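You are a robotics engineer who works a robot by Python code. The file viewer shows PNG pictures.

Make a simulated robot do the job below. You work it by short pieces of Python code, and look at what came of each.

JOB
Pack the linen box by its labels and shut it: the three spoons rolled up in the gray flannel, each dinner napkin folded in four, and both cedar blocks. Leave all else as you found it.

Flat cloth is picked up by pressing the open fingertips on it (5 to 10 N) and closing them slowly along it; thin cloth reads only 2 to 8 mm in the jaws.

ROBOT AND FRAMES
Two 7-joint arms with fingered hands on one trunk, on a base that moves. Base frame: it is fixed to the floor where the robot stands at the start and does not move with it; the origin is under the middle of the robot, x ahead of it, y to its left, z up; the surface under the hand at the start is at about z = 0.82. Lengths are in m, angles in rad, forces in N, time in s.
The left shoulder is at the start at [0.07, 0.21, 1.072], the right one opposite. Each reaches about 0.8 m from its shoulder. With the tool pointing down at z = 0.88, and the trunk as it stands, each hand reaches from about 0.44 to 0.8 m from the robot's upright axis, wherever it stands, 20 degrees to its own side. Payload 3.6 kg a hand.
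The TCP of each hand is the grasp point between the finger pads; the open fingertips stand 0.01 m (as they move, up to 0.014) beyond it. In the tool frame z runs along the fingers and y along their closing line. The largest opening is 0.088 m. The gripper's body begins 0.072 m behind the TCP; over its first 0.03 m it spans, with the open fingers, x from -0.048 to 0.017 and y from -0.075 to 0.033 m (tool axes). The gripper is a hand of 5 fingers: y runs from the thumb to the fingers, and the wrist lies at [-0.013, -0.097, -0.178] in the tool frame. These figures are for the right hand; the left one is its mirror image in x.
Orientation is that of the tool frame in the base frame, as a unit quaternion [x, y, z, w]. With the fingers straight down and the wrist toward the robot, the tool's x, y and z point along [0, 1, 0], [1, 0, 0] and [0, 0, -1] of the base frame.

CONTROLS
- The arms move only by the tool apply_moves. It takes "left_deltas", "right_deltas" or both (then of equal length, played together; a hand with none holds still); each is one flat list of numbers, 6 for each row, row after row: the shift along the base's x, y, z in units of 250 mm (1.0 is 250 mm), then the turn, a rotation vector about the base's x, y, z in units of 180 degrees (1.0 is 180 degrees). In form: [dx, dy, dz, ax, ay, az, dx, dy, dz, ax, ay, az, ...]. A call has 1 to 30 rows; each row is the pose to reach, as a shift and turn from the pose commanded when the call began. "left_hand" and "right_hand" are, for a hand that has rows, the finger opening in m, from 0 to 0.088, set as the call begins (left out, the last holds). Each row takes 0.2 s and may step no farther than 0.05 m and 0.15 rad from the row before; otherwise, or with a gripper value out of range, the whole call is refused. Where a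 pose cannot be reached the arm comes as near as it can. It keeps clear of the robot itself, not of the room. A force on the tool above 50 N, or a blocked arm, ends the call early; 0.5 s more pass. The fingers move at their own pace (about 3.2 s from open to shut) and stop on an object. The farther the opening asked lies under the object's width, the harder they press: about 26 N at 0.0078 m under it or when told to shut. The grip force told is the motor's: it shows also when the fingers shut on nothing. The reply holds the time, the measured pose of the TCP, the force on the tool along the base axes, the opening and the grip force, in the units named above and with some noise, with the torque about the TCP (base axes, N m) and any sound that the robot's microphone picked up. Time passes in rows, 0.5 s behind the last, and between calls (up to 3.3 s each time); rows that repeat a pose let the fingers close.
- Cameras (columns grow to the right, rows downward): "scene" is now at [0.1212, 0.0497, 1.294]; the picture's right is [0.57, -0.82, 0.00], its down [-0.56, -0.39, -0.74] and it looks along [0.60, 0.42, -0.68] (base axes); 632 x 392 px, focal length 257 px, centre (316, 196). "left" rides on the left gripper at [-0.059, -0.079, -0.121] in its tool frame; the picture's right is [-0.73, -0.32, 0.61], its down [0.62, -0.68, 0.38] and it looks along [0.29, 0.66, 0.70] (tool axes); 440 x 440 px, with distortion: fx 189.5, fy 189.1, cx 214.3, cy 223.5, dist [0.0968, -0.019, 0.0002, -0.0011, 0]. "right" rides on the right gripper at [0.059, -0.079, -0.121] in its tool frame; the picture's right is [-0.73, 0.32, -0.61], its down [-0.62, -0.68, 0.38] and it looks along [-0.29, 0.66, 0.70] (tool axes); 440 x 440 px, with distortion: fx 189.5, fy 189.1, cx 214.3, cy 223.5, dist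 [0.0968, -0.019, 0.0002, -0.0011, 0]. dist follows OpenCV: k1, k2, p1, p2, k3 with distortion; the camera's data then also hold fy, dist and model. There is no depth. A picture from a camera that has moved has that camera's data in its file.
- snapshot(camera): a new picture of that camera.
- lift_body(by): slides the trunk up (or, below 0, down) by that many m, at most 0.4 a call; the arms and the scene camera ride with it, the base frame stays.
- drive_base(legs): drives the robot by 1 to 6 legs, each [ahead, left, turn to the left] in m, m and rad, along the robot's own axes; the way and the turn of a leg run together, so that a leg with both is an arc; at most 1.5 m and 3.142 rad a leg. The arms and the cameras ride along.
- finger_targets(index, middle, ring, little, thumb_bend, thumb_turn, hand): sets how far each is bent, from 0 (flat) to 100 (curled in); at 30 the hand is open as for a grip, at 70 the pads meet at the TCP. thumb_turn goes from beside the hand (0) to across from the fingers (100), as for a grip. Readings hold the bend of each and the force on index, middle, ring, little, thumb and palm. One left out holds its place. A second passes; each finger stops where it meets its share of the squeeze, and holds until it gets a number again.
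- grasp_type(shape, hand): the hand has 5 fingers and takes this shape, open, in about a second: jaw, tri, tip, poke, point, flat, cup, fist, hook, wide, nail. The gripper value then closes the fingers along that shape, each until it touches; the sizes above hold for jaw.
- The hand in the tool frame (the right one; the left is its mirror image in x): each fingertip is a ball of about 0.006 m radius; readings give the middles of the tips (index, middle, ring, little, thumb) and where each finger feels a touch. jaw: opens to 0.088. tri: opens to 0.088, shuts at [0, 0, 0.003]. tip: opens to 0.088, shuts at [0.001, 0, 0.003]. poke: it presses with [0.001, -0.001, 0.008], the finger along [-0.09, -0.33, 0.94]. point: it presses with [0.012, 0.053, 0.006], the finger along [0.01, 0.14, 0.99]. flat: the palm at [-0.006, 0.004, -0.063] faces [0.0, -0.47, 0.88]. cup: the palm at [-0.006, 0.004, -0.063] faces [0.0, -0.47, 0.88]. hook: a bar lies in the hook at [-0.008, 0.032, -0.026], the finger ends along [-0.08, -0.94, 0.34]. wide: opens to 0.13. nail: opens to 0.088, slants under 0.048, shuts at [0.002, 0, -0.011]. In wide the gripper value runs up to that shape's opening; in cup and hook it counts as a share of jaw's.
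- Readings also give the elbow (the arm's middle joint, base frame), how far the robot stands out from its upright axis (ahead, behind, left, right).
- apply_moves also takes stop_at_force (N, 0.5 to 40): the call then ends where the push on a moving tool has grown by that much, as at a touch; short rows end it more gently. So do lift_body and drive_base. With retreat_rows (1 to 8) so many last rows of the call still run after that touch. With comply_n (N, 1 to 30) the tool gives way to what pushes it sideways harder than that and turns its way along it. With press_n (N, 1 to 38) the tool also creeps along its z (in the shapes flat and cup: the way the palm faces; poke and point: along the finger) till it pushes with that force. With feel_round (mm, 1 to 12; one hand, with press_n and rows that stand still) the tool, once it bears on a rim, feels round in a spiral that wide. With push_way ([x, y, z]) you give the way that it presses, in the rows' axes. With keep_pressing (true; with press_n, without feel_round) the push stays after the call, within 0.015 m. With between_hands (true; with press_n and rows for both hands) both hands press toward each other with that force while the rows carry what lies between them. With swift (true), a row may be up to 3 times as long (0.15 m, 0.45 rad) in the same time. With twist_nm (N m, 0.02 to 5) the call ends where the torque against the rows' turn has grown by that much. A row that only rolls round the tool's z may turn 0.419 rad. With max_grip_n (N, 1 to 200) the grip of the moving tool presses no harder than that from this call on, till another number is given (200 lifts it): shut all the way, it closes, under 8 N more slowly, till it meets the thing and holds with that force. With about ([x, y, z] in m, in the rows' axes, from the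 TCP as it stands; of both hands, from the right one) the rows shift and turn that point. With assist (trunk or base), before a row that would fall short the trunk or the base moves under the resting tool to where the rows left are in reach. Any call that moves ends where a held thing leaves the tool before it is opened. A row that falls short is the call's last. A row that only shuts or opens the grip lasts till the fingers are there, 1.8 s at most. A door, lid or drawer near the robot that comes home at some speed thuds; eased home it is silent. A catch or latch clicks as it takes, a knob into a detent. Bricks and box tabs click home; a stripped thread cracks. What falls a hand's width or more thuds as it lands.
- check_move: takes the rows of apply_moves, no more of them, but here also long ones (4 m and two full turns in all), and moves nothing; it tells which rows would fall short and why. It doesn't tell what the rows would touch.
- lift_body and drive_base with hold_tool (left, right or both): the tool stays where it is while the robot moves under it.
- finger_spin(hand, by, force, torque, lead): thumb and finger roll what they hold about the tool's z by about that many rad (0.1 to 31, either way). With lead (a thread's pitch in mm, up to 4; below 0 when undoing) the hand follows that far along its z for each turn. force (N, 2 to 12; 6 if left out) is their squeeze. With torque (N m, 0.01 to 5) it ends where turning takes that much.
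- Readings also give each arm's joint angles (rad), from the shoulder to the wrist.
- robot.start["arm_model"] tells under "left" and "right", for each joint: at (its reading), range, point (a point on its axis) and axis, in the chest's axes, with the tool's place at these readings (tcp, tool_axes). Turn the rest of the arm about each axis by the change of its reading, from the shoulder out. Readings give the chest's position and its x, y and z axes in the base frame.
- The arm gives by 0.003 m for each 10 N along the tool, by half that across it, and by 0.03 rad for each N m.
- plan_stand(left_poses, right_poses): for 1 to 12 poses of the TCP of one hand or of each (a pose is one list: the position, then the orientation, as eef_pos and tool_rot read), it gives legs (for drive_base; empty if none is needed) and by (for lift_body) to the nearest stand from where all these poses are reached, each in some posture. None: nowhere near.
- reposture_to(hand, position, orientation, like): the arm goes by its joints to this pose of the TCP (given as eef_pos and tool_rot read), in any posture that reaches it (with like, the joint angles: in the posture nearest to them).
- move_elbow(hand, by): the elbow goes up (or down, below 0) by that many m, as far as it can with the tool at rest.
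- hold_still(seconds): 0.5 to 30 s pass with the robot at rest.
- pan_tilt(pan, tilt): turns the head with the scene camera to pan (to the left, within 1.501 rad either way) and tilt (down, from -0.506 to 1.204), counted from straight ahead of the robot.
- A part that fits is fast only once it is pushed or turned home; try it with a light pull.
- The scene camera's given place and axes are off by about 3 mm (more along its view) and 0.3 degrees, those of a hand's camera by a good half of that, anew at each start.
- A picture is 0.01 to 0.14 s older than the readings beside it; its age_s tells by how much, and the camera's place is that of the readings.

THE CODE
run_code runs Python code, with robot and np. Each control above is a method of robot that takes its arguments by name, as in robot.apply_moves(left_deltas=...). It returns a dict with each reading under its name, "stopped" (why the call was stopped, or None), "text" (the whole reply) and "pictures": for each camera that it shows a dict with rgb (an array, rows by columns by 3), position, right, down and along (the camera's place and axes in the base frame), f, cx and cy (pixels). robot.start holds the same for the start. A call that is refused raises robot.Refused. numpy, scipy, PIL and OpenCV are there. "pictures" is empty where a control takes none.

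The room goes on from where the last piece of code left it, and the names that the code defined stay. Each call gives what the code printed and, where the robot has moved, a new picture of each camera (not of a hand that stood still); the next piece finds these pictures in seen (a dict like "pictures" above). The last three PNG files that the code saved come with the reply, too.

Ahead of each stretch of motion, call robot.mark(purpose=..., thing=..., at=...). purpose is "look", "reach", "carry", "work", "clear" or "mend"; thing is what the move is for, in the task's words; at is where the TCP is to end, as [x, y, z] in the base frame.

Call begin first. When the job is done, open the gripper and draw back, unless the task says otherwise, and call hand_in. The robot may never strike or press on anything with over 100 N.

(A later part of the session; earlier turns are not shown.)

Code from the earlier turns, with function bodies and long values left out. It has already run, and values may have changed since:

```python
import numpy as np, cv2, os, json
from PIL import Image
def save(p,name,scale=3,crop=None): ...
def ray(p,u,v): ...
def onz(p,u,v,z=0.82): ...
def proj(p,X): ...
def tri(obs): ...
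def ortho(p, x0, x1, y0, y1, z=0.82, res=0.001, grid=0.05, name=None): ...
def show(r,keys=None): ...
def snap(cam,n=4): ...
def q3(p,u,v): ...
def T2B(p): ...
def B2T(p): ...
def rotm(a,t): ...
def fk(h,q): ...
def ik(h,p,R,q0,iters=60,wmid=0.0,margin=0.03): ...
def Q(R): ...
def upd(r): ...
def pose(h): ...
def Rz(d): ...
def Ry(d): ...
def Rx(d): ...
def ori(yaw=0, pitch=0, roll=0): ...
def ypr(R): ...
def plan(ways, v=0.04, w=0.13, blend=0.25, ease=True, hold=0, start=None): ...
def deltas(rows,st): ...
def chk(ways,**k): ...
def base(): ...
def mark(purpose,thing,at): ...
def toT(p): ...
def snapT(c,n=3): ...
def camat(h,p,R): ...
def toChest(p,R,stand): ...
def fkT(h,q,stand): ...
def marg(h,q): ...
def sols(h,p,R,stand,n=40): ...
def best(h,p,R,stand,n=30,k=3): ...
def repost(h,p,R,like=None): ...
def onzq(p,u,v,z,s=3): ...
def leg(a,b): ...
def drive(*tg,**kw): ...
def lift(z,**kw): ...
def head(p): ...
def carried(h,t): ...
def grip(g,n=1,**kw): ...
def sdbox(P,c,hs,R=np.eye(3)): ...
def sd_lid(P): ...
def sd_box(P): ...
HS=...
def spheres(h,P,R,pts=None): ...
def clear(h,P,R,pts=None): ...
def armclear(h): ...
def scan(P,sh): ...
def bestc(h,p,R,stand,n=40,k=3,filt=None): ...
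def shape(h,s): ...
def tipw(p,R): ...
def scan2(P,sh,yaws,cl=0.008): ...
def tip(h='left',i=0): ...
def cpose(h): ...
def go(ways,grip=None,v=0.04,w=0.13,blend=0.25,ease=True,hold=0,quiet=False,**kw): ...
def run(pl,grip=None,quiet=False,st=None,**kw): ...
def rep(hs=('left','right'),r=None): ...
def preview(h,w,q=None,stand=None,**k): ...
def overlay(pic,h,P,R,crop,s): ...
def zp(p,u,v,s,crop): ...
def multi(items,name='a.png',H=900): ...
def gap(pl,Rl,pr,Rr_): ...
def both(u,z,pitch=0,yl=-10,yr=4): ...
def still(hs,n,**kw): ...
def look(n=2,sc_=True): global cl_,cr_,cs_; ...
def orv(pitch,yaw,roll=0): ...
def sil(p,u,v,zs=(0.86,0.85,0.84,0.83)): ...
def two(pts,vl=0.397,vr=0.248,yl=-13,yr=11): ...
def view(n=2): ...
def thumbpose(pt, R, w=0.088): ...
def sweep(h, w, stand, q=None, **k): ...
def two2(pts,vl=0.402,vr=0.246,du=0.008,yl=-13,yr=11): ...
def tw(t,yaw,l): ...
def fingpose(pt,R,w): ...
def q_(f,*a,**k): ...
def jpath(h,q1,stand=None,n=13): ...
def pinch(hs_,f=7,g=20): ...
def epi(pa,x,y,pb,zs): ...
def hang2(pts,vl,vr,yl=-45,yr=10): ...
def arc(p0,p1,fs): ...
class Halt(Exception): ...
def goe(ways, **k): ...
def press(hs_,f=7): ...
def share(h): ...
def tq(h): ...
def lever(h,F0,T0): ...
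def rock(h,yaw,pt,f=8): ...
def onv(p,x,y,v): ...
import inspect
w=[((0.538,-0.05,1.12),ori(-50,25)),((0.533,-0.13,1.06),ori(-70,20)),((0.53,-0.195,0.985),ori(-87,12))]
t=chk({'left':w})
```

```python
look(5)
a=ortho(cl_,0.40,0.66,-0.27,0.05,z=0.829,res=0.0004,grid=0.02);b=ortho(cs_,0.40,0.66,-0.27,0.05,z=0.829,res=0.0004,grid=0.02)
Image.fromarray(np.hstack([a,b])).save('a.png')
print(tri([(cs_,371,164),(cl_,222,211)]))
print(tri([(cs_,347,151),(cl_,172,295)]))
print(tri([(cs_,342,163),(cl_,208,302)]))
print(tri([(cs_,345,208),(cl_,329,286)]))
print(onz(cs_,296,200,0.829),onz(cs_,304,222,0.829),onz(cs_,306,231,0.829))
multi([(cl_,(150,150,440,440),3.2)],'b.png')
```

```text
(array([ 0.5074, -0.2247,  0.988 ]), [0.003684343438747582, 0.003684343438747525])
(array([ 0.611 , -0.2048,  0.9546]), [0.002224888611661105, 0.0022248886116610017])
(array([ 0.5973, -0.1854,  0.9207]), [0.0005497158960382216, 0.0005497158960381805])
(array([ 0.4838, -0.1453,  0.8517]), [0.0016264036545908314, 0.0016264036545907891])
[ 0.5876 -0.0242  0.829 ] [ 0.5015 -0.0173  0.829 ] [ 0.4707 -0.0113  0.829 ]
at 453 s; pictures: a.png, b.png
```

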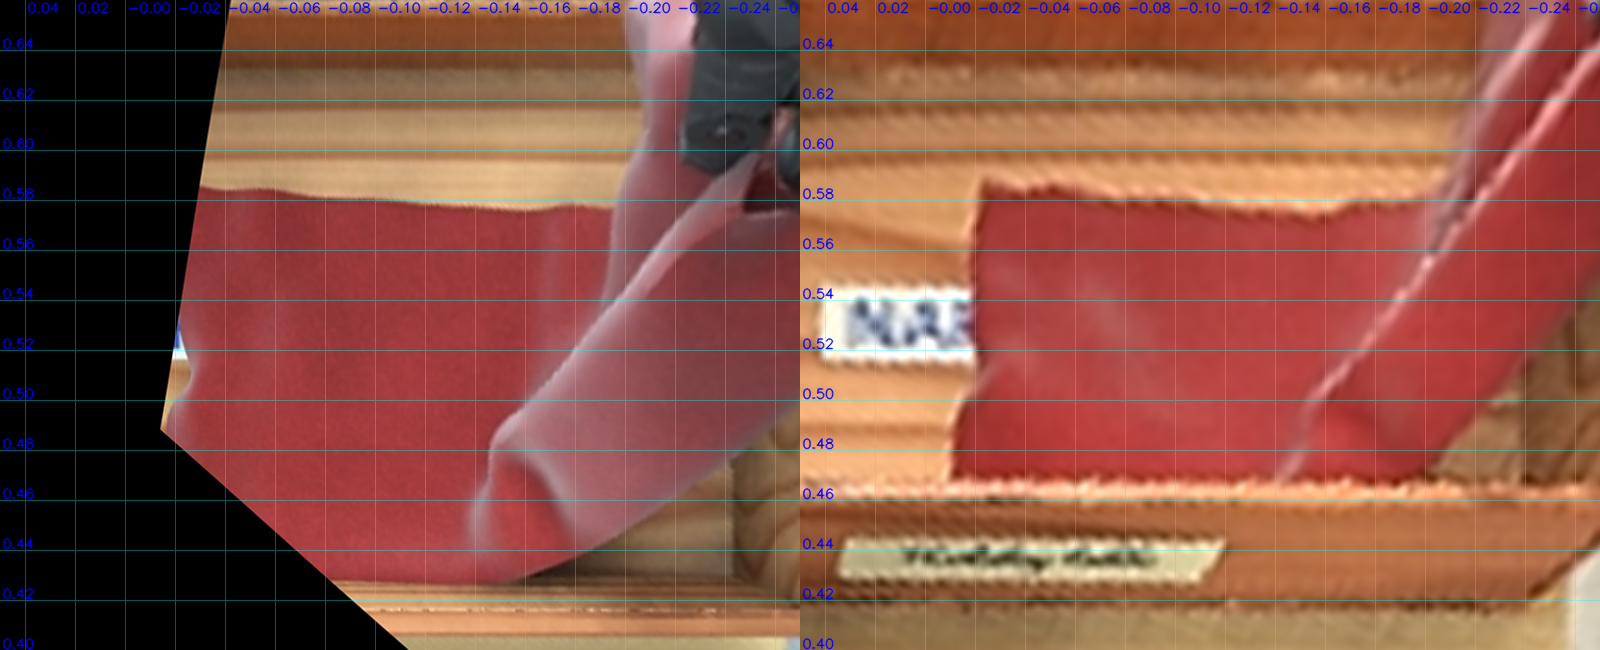

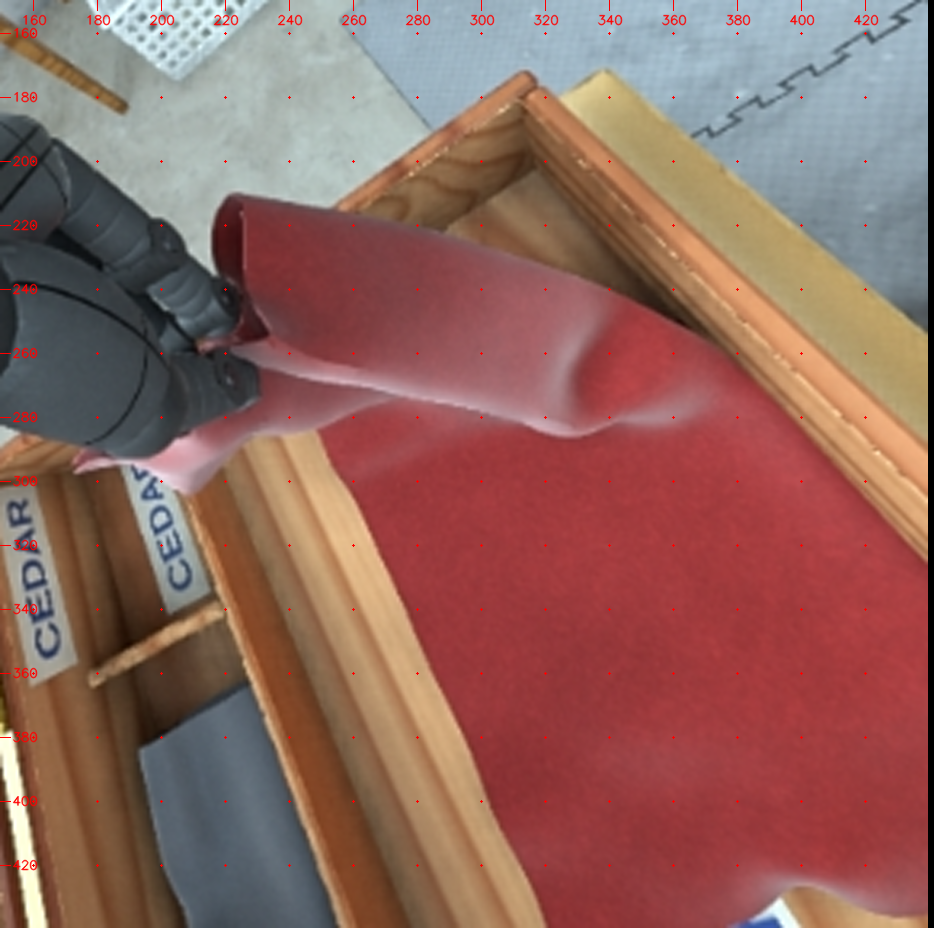

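```python
w=[((0.512,-0.18,0.972),ori(-90,8)),((0.507,-0.12,0.962),ori(-92,-3)),((0.508,-0.07,0.931),ori(-93,-12)),((0.509,-0.042,0.888),ori(-94,-15)),((0.510,-0.033,0.862),ori(-94,-15))]
t=chk({'left':w}); preview('left',w,v=0.02)
if 'every row' in t:
    mark('work','red dinner napkin',w[-1][0])
    r=go({'left':w},v=0.022,w=0.10)
    look(3)
    multi([(cs_,(250,130,390,260),6),(cl_,(150,80,440,370),3.2)],'a.png')
```

```text
every row is in reach
left fingertips at the last pose, as now bent (base frame): [[0.504, 0.022, 0.86], [0.52, 0.025, 0.858], [0.533, 0.028, 0.862], [0.546, 0.029, 0.873], [0.51, 0.03, 0.859]]
[(0.068, 13), (0.062, 13), (0.059, 13), (0.057, 13), (0.052, 12), (0.043, 12), (0.032, 12), (0.02, 12), (0.006, 12), (-0.009, 12), (-0.026, 12), (-0.043, 12), (-0.044, 12)] [ 0.99  0.77 -1.59  1.43  2.02 -0.32 -0.98]
t 456.2 stopped None 
left [ 0.5095 -0.0333  0.8625] ypr [-93.8 -14.8   0. ] F [0.5 0.2 0.5] w 0.0 gf 8.6 ff [0.0, 0.1, 0.1, 0.0, 0.0, 0.0] q [1.0, 0.78, -1.62, 1.45, 1.98, -0.28, -0.93] el [0.46 0.35 1.15]
at 456 s; pictures: scene, left, a.png
```

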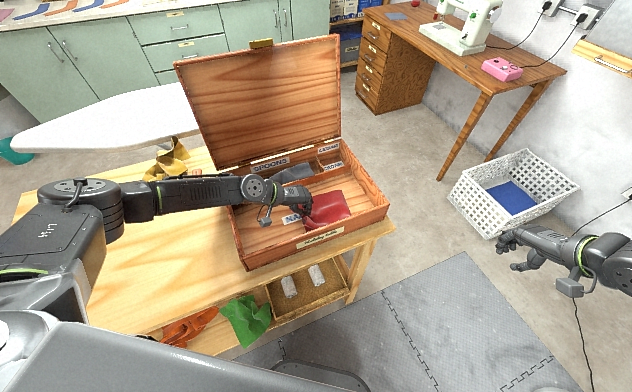

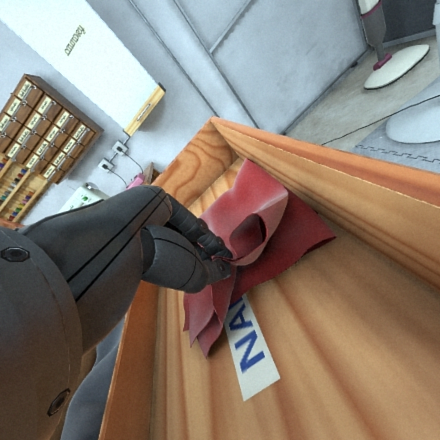

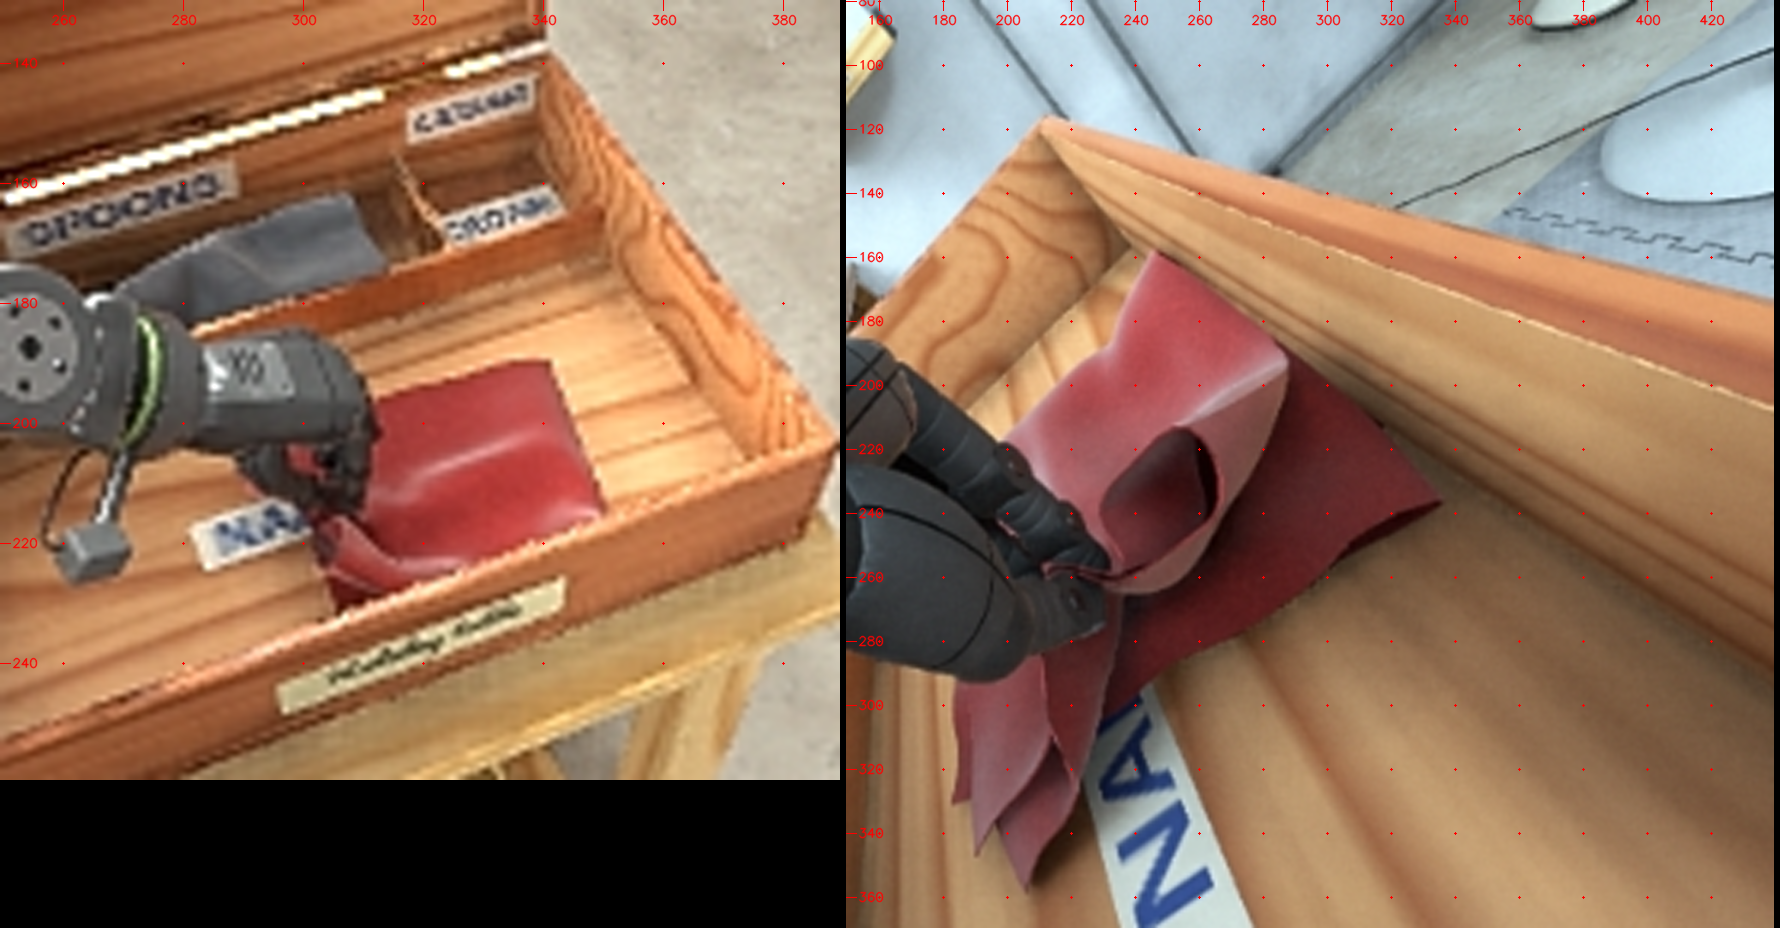

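```python
look(5)
a=ortho(cl_,0.40,0.66,-0.22,0.06,z=0.829,res=0.0004,grid=0.02);b=ortho(cs_,0.40,0.66,-0.22,0.06,z=0.829,res=0.0004,grid=0.02)
Image.fromarray(np.hstack([a,b])).save('a.png')
for px,py in [(206,358),(190,346),(184,331),(336,237),(246,158)]:
    print((px,py),[onz(cl_,px,py,z).round(3) for z in (0.828,0.835,0.845)])
multi([(cl_,(170,140,350,370),4.2),(cs_,(280,180,360,240),12)],'b.png')
```

```text
(206, 358) [array([0.568, 0.002, 0.828]), array([0.562, 0.006, 0.835]), array([0.554, 0.012, 0.845])]
(190, 346) [array([ 0.584, -0.014,  0.828]), array([ 0.577, -0.009,  0.835]), array([ 0.568, -0.002,  0.845])]
(184, 331) [array([ 0.59 , -0.031,  0.828]), array([ 0.583, -0.025,  0.835]), array([ 0.573, -0.017,  0.845])]
(336, 237) [array([ 0.435, -0.014,  0.828]), array([ 0.437, -0.009,  0.835]), array([ 0.438, -0.002,  0.845])]
(246, 158) [array([ 0.424, -0.219,  0.828]), array([ 0.426, -0.203,  0.835]), array([ 0.429, -0.181,  0.845])]
at 456 s; pictures: a.png, b.png
```

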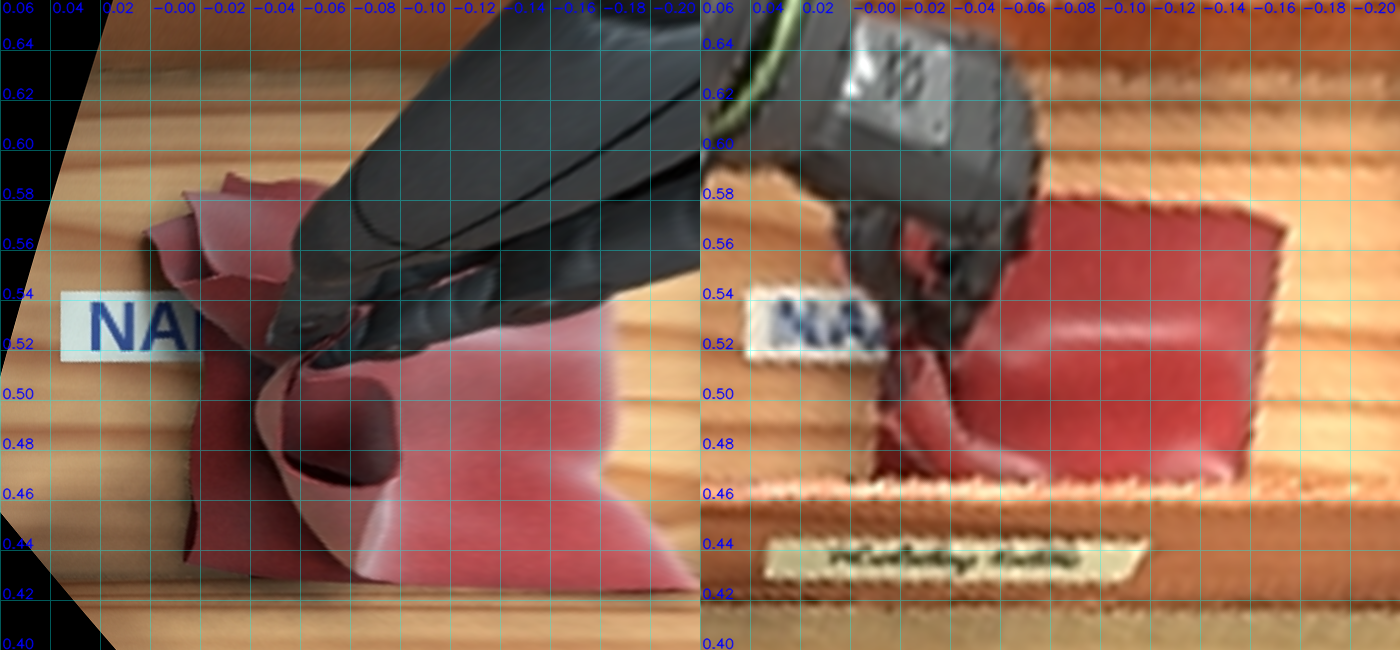

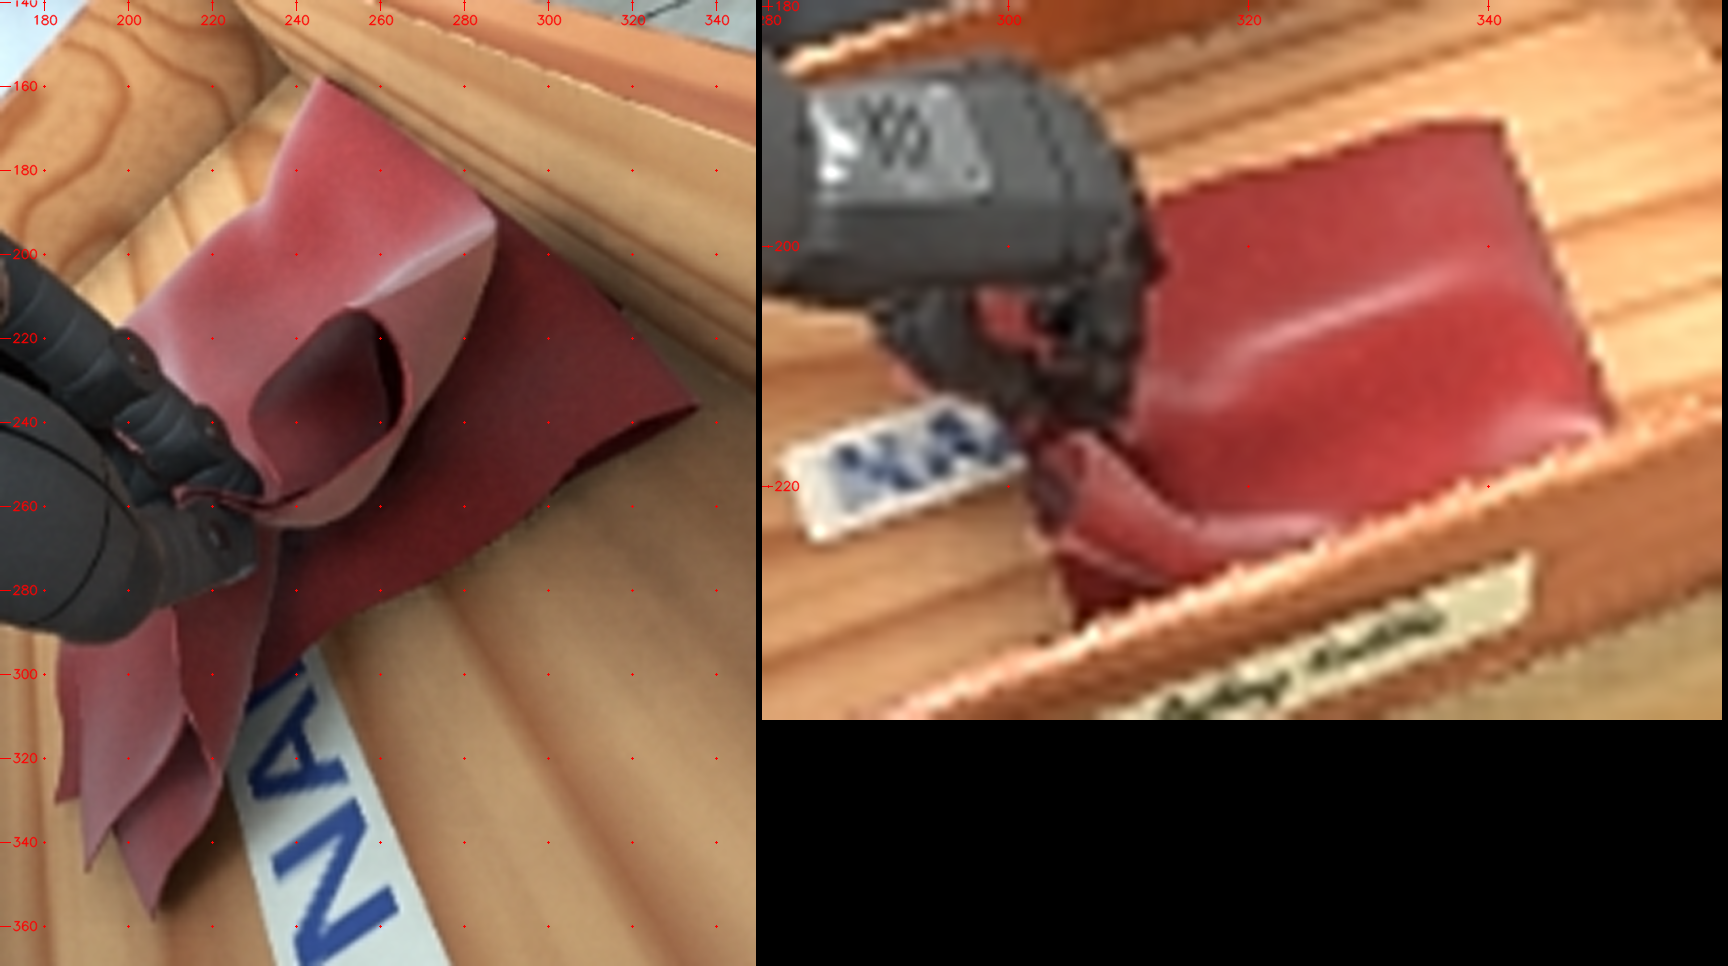

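```python
w=[((0.506,-0.031,0.850),ori(-120,-32))]
t=chk({'left':w}); preview('left',w,v=0.02)
```

```text
every row is in reach
left fingertips at the last pose, as now bent (base frame): [[0.5, 0.027, 0.848], [0.515, 0.023, 0.846], [0.528, 0.019, 0.849], [0.542, 0.018, 0.859], [0.508, 0.031, 0.845]]
[(-0.042, 12), (-0.041, 13), (-0.042, 13), (-0.043, 13), (-0.045, 13), (-0.045, 13)] [ 0.78  0.51 -1.11  0.79  2.41 -1.14 -1.91]
at 456 s; pictures: scene
```

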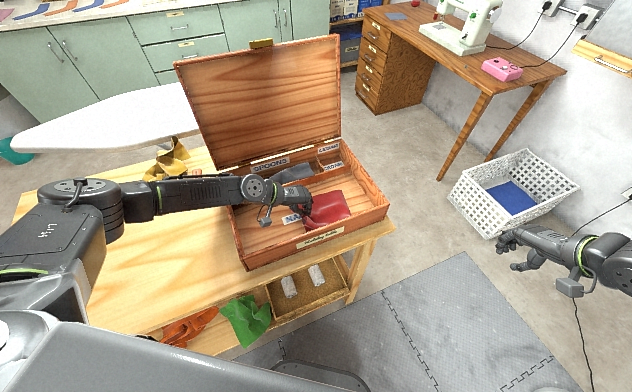

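```python
print(HS.round(3))
def bx(P,u0,u1,v0,v1,z0,z1): return sdbox(P,np.array([u0+u1,v0+v1,z0+z1])/2,np.array([u1-u0,v1-v0,z1-z0])/2)
def sd_hollow(P):
    return np.min([bx(P,0.418,0.427,-0.251,0.174,0.82,0.90),bx(P,0.717,0.726,-0.251,0.174,0.82,0.90),bx(P,0.418,0.726,-0.251,-0.243,0.82,0.90),bx(P,0.418,0.726,0.166,0.174,0.82,0.90),bx(P,0.63,0.637,-0.251,0.174,0.82,0.858),bx(P,0.637,0.72,-0.153,-0.147,0.82,0.858)],axis=0)
sd_solid=sd_box
def clear(h,P,R,pts=None):
    C,rad=spheres(h,np.array(P),R,pts);d=np.minimum(sd_lid(C),sd_hollow(C))-rad;return d.min(),int(d.argmin())
for y,p in [(-120,-32),(-115,-25),(-112,-30)]:
    w=[((0.506,-0.031,0.850),ori(y,p))]
    preview('left',w,v=0.02)
    C,rad=spheres('left',np.array(w[0][0]),w[0][1]);print((C[:,2]-rad).round(3))
```

```text
[[ 0.013 -0.097 -0.178  0.055]
 [ 0.012 -0.064 -0.134  0.04 ]
 [-0.064 -0.088 -0.13   0.024]
 [-0.06  -0.102 -0.146  0.012]
 [-0.03  -0.08  -0.135  0.015]
 [ 0.    -0.04  -0.095  0.022]
 [ 0.028 -0.04  -0.095  0.022]
 [ 0.     0.01  -0.075  0.018]
 [ 0.03   0.01  -0.075  0.018]
 [ 0.    -0.03  -0.05   0.016]
 [ 0.     0.03  -0.04   0.012]
 [ 0.036  0.03  -0.04   0.012]
 [ 0.    -0.024  0.     0.008]
 [ 0.     0.024  0.     0.008]]
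[(0.045, 2), (0.045, 2), (0.04, 0), (0.029, 0), (0.02, 0), (0.016, 0)] [ 0.78  0.51 -1.11  0.79  2.41 -1.14 -1.91]
[0.895 0.89  0.89  0.908 0.907 0.887 0.887 0.901 0.901 0.861 0.888 0.888 0.829 0.855]
[(0.046, 2), (0.046, 2), (0.046, 0), (0.037, 2), (0.033, 2)] [ 0.78  0.61 -1.19  1.02  2.33 -0.91 -1.73]
[0.915 0.904 0.907 0.927 0.924 0.897 0.897 0.904 0.904 0.867 0.887 0.887 0.832 0.852]
[(0.044, 2), (0.041, 2), (0.034, 0), (0.021, 0), (0.014, 0)] [ 0.71  0.6  -1.1   1.01  2.39 -0.91 -1.8 ]
[0.901 0.894 0.895 0.913 0.912 0.89  0.89  0.902 0.902 0.862 0.888 0.888 0.83  0.854]
at 456 s; pictures: none, as the robot has not moved
```

```python
w=[((0.505,-0.030,0.848),ori(-117,-26))]
mark('work','red dinner napkin',w[-1][0])
r=go({'left':w},v=0.02,w=0.09)
look(5)
a=ortho(cl_,0.40,0.66,-0.22,0.06,z=0.829,res=0.0004,grid=0.02);b=ortho(cs_,0.40,0.66,-0.22,0.06,z=0.829,res=0.0004,grid=0.02)
Image.fromarray(np.hstack([a,b])).save('a.png')
multi([(cl_,(150,130,370,390),3.6),(cs_,(280,180,360,240),12)],'b.png')
```

```text
t 458.6 stopped None 
left [ 0.5058 -0.0296  0.8478] ypr [-117.1  -26.3    0.3] F [ 0.5 -0.3  1.4] w 0.0 gf 8.8 ff [0.1, 0.1, 0.0, 0.0, 0.0, 0.1] q [0.76, 0.58, -1.15, 0.99, 2.32, -0.95, -1.78] el [0.42 0.32 1.09]
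at 459 s; pictures: scene, left, a.png, b.png
```

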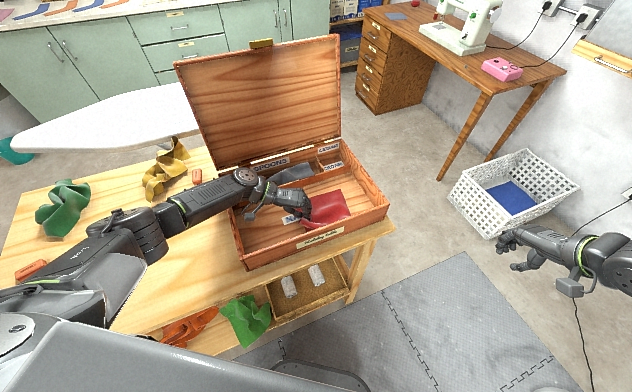

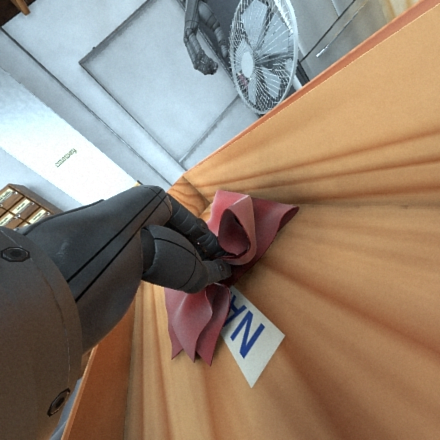

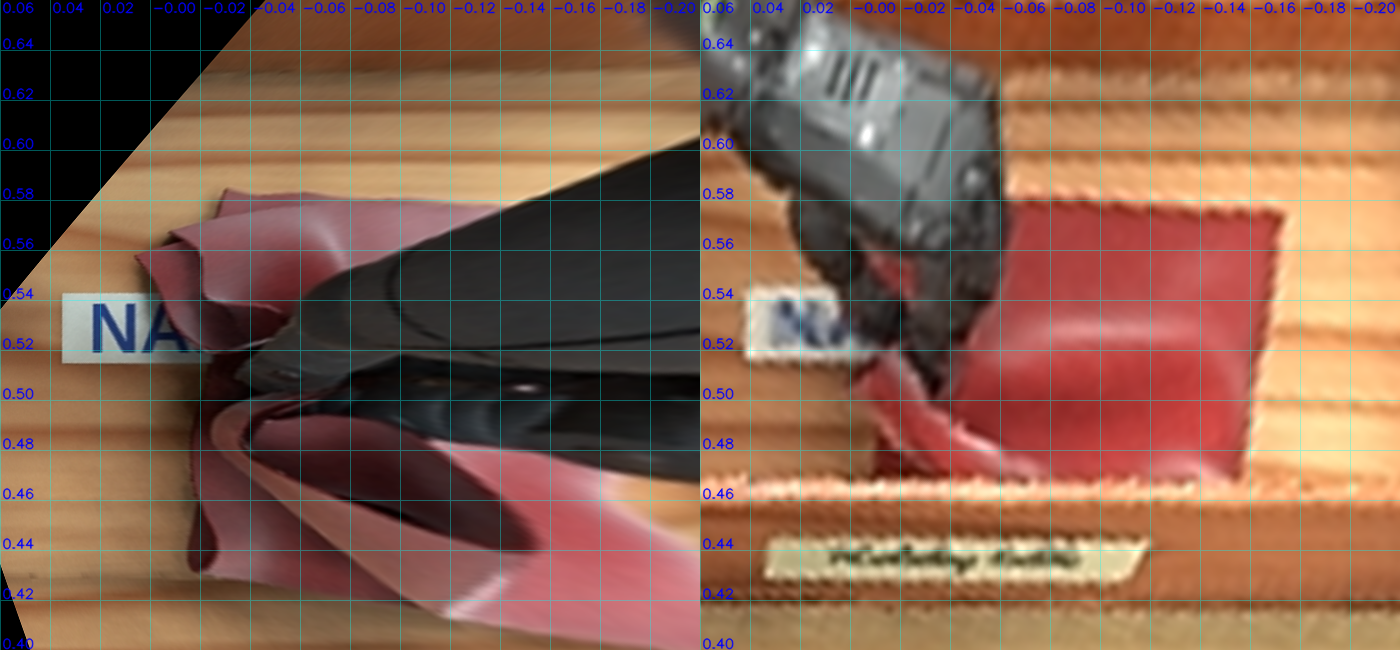

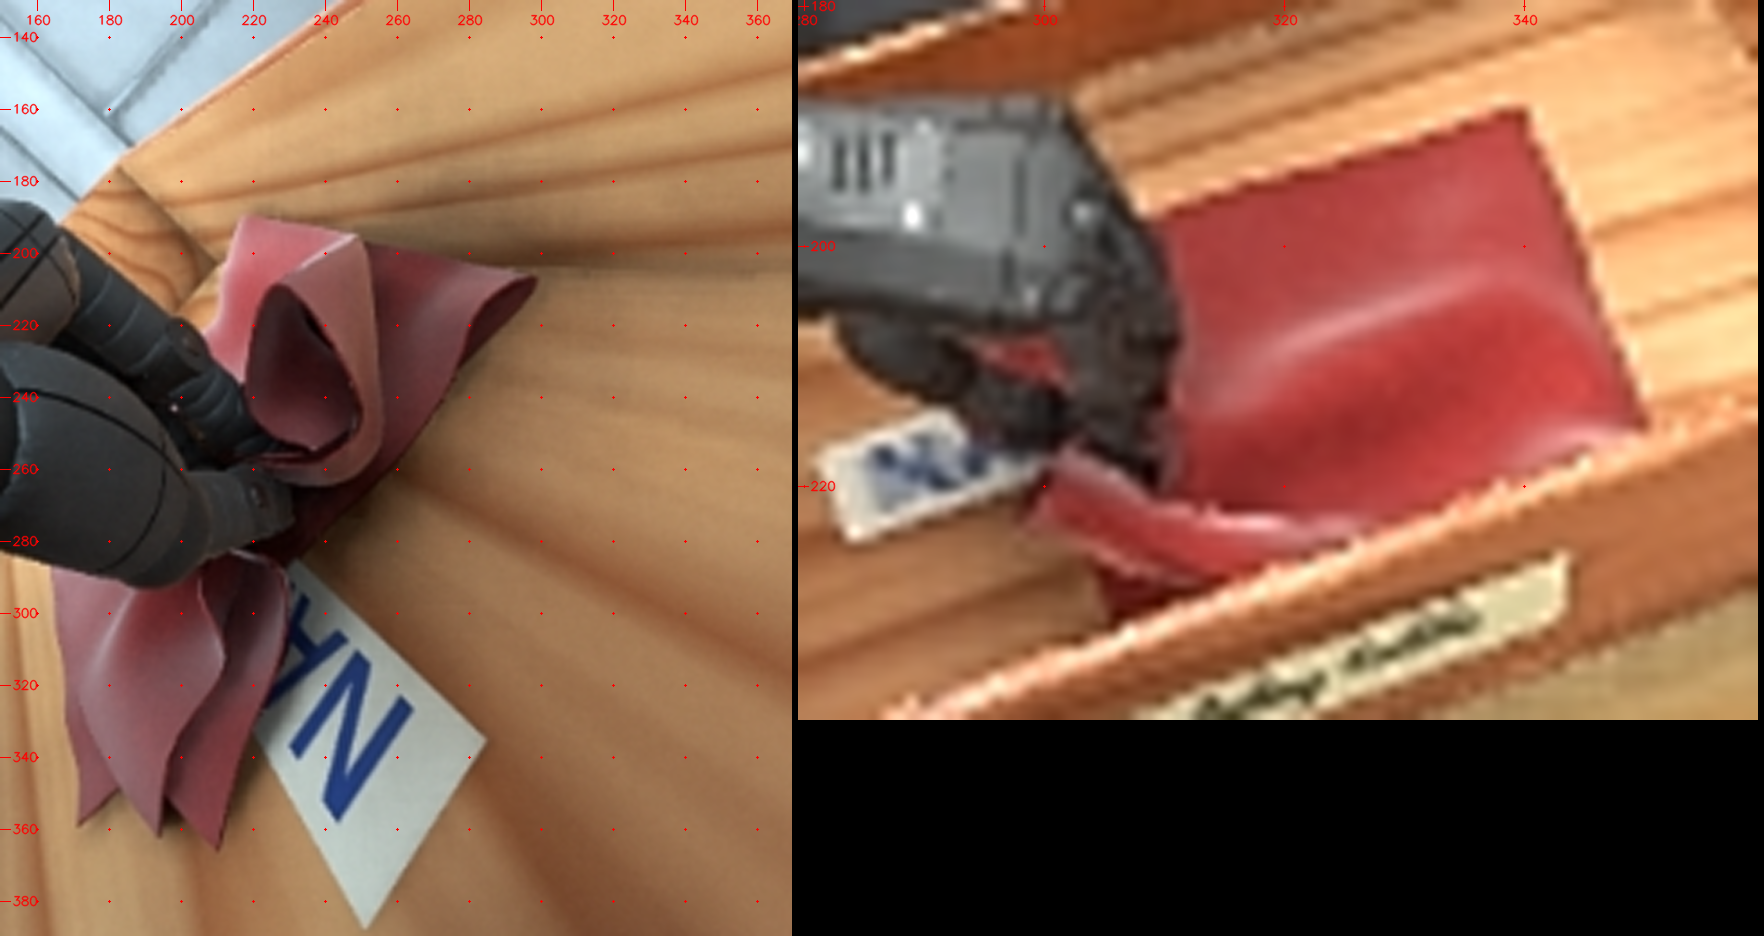

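```python
w=[((0.505,-0.027,0.846),ori(-115,-20)),((0.485,-0.012,0.843),ori(-112,-12)),((0.462,0.005,0.843),ori(-110,-8))]
t=chk({'left':w}); preview('left',w,v=0.01)
mark('work','red dinner napkin',w[-1][0])
r=go({'left':w[:1]},grip={'left':0.03},v=0.01,w=0.03,hold=1)
look(3)
multi([(cl_,(150,130,370,390),3.6),(cs_,(280,180,360,240),12)],'b.png')
```

```text
every row is in reach
left fingertips at the last pose, as now bent (base frame): [[0.451, 0.057, 0.84], [0.467, 0.055, 0.839], [0.48, 0.054, 0.843], [0.493, 0.05, 0.854], [0.46, 0.063, 0.84]]
[(0.033, 2), (0.04, 2), (0.043, 2), (0.04, 10), (0.033, 10), (0.026, 10), (0.018, 10), (0.015, 10)] [ 0.92  0.81 -1.52  1.5   1.88 -0.55 -1.07]
t 460.0 stopped None 
left [ 0.5045 -0.0273  0.8457] ypr [-115.   -20.2   -0.1] F [ 0.3 -0.3  0.7] w 0.0291 gf 0.1 ff [0.1, 0.0, 0.0, 0.1, 0.6, 0.1] q [0.81, 0.64, -1.27, 1.1, 2.26, -0.83, -1.63] el [0.43 0.33 1.1 ]
at 460 s; pictures: scene, left, b.png
```

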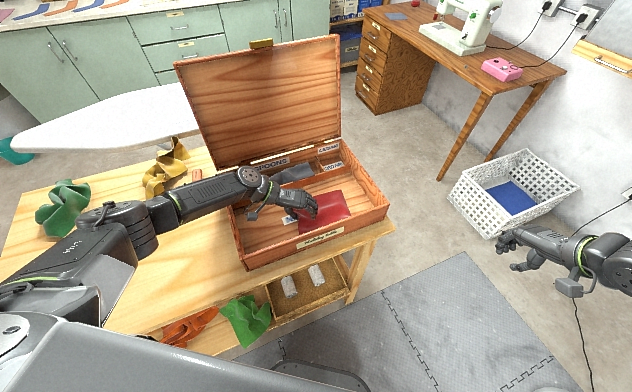

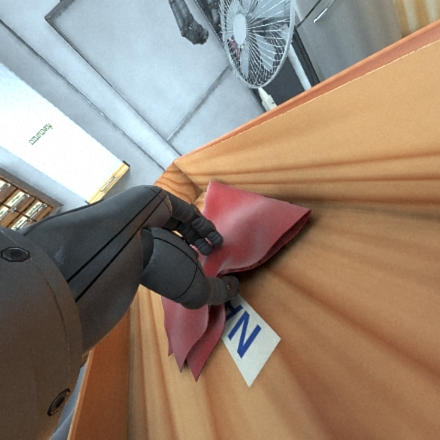

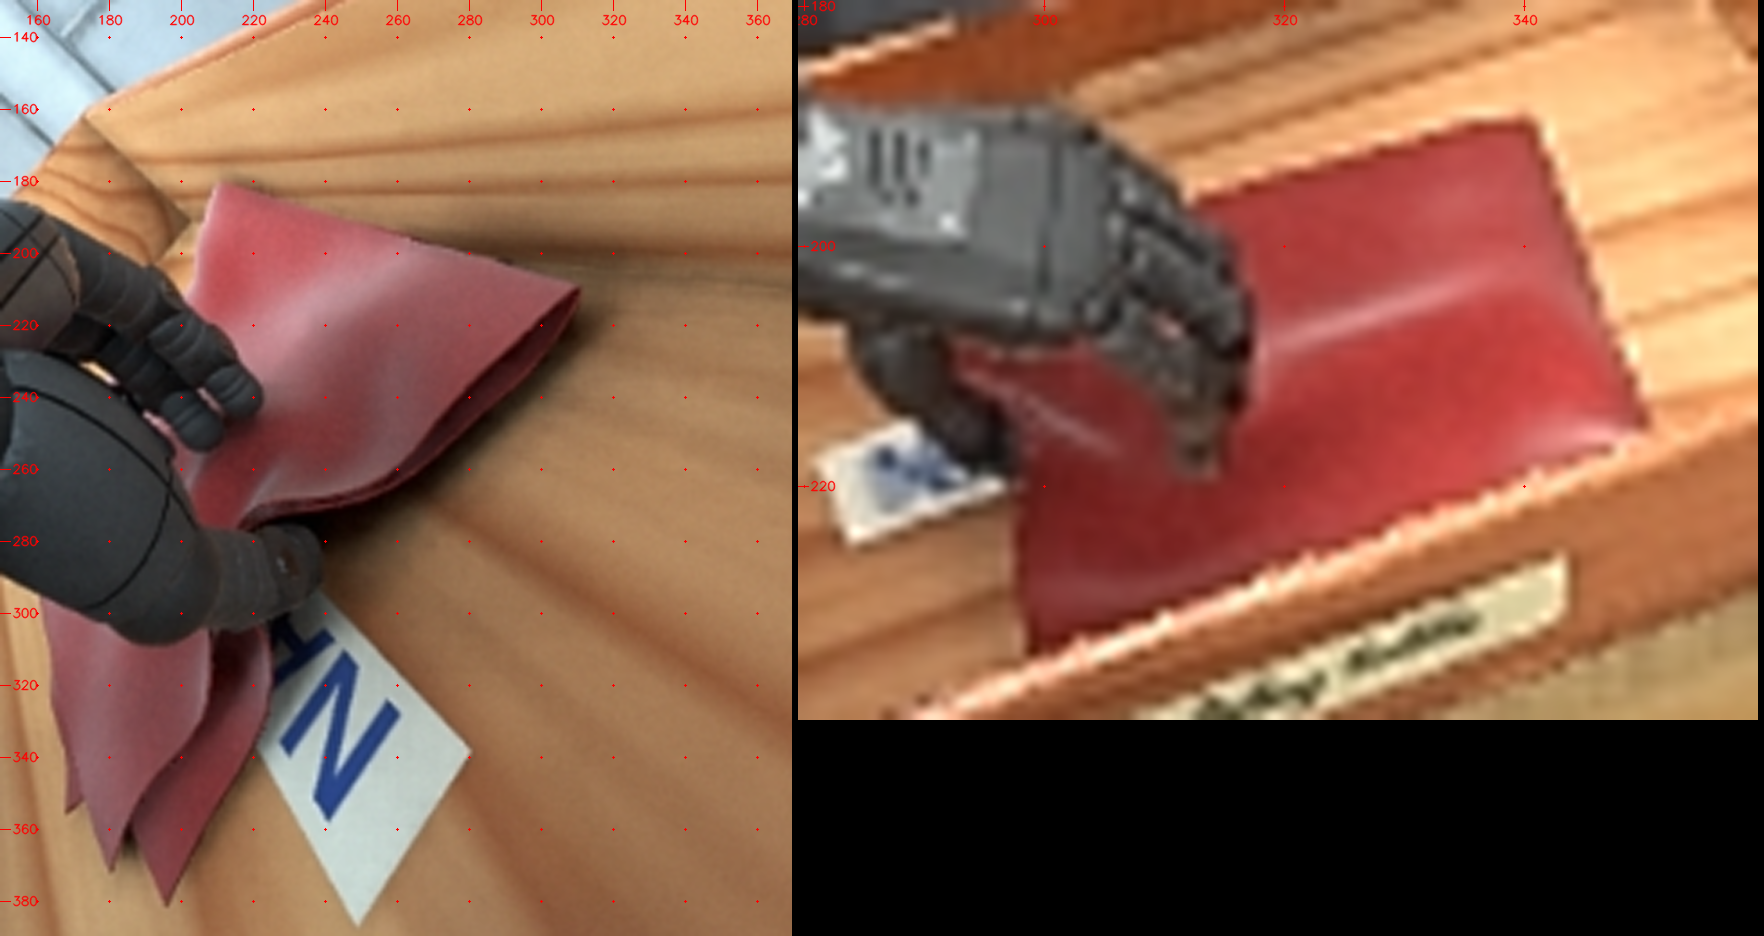

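```python
w=[((0.51,-0.008,0.853),ori(-112,-15)),((0.515,0.03,0.91),ori(-100,-5)),((0.52,0.05,0.99),ori(-90,0))]
t=chk({'left':w}); preview('left',w,v=0.03)
mark('clear','red dinner napkin',w[-1][0])
r=goe({'left':w},v=0.03,w=0.12)
look(5)
a=ortho(cl_,0.40,0.66,-0.22,0.06,z=0.831,res=0.0004,grid=0.02);b=ortho(cs_,0.40,0.66,-0.22,0.06,z=0.831,res=0.0004,grid=0.02)
Image.fromarray(np.hstack([a,b])).save('a.png')
multi([(cl_,(180,130,400,390),3.6),(cs_,(280,180,360,240),12)],'b.png')
```

```text
every row is in reach
left fingertips at the last pose, as now bent (base frame): [[0.508, 0.087, 0.987], [0.522, 0.089, 0.986], [0.536, 0.09, 0.99], [0.549, 0.09, 1.0], [0.508, 0.13, 0.989]]
[(0.042, 2), (0.063, 2), (0.073, 13), (0.08, 13), (0.093, 13), (0.111, 13), (0.121, 12)] [ 1.37  1.08 -1.67  1.85  1.56 -0.69 -0.26]
t 462.5 stopped None 
left [0.5204 0.0504 0.9898] ypr [-90.3   0.1  -0.3] F [-0.1  0.  -0.4] w 0.03 gf 0.1 ff [0.0, 0.1, 0.0, 0.0, 0.0, 0.1] q [1.35, 1.08, -1.66, 1.87, 1.53, -0.7, -0.24] el [0.46 0.42 1.24]
at 463 s; pictures: scene, left, a.png, b.png
```

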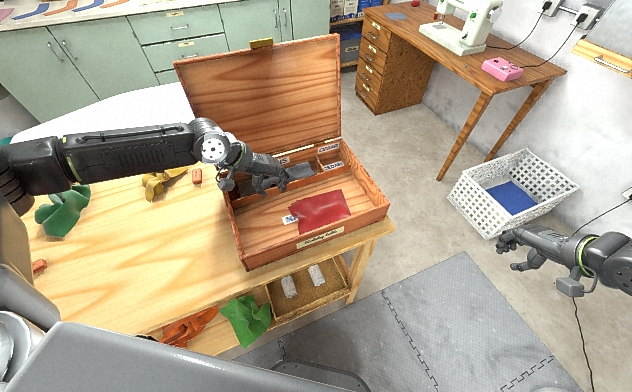

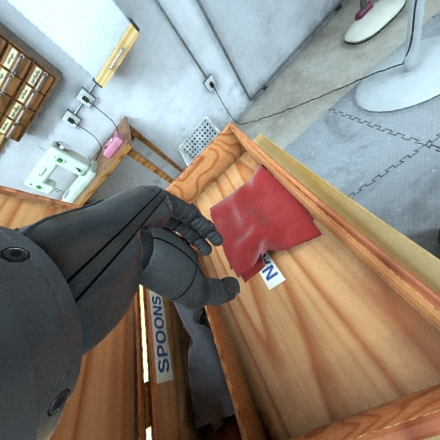

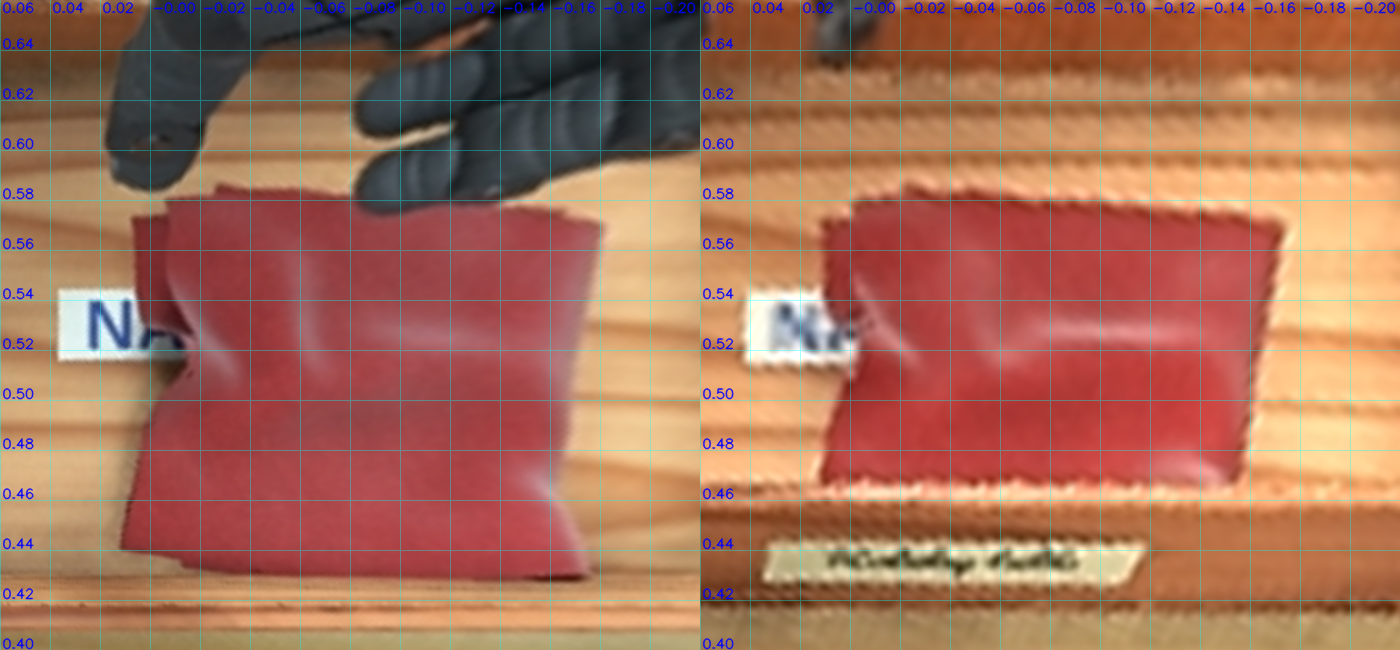

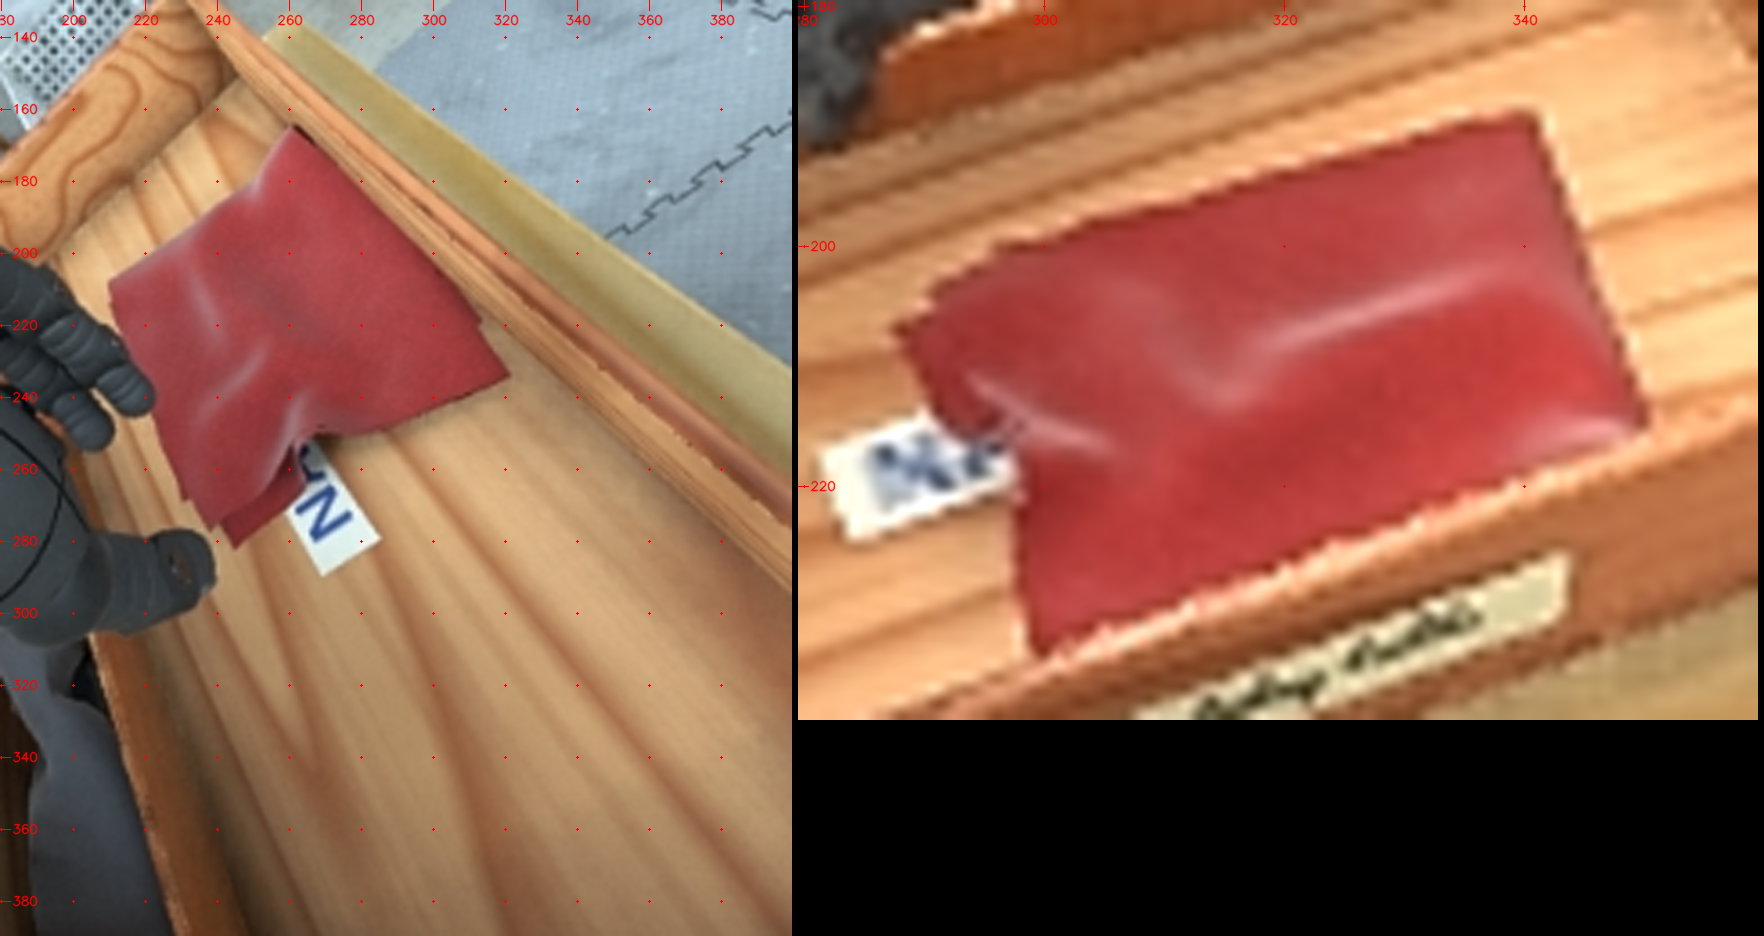

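```python
Rs=ori(-8,-2)
w=[((0.515,-0.05,0.93),ori(-45,-1)),((0.512,-0.10,0.875),Rs),((0.512,-0.105,0.85),Rs),((0.512,-0.16,0.845),Rs)]
t=chk({'left':w}); preview('left',w,v=0.03)
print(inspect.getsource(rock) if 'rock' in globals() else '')
```

```text
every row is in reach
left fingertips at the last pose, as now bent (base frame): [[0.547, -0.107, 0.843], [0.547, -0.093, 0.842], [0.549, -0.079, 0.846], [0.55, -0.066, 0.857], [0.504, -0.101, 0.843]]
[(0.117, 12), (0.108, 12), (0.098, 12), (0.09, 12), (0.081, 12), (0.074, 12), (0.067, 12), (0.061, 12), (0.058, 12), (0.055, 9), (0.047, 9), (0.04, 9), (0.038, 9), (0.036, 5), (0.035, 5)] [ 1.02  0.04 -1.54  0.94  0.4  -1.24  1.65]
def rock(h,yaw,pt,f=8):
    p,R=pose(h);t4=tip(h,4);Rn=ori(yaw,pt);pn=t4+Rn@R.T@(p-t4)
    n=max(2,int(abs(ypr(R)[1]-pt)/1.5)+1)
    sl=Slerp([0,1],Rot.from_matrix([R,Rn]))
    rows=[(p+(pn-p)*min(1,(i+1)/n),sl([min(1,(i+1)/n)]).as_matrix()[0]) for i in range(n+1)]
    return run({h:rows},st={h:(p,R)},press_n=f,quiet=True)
at 463 s; pictures: scene
```

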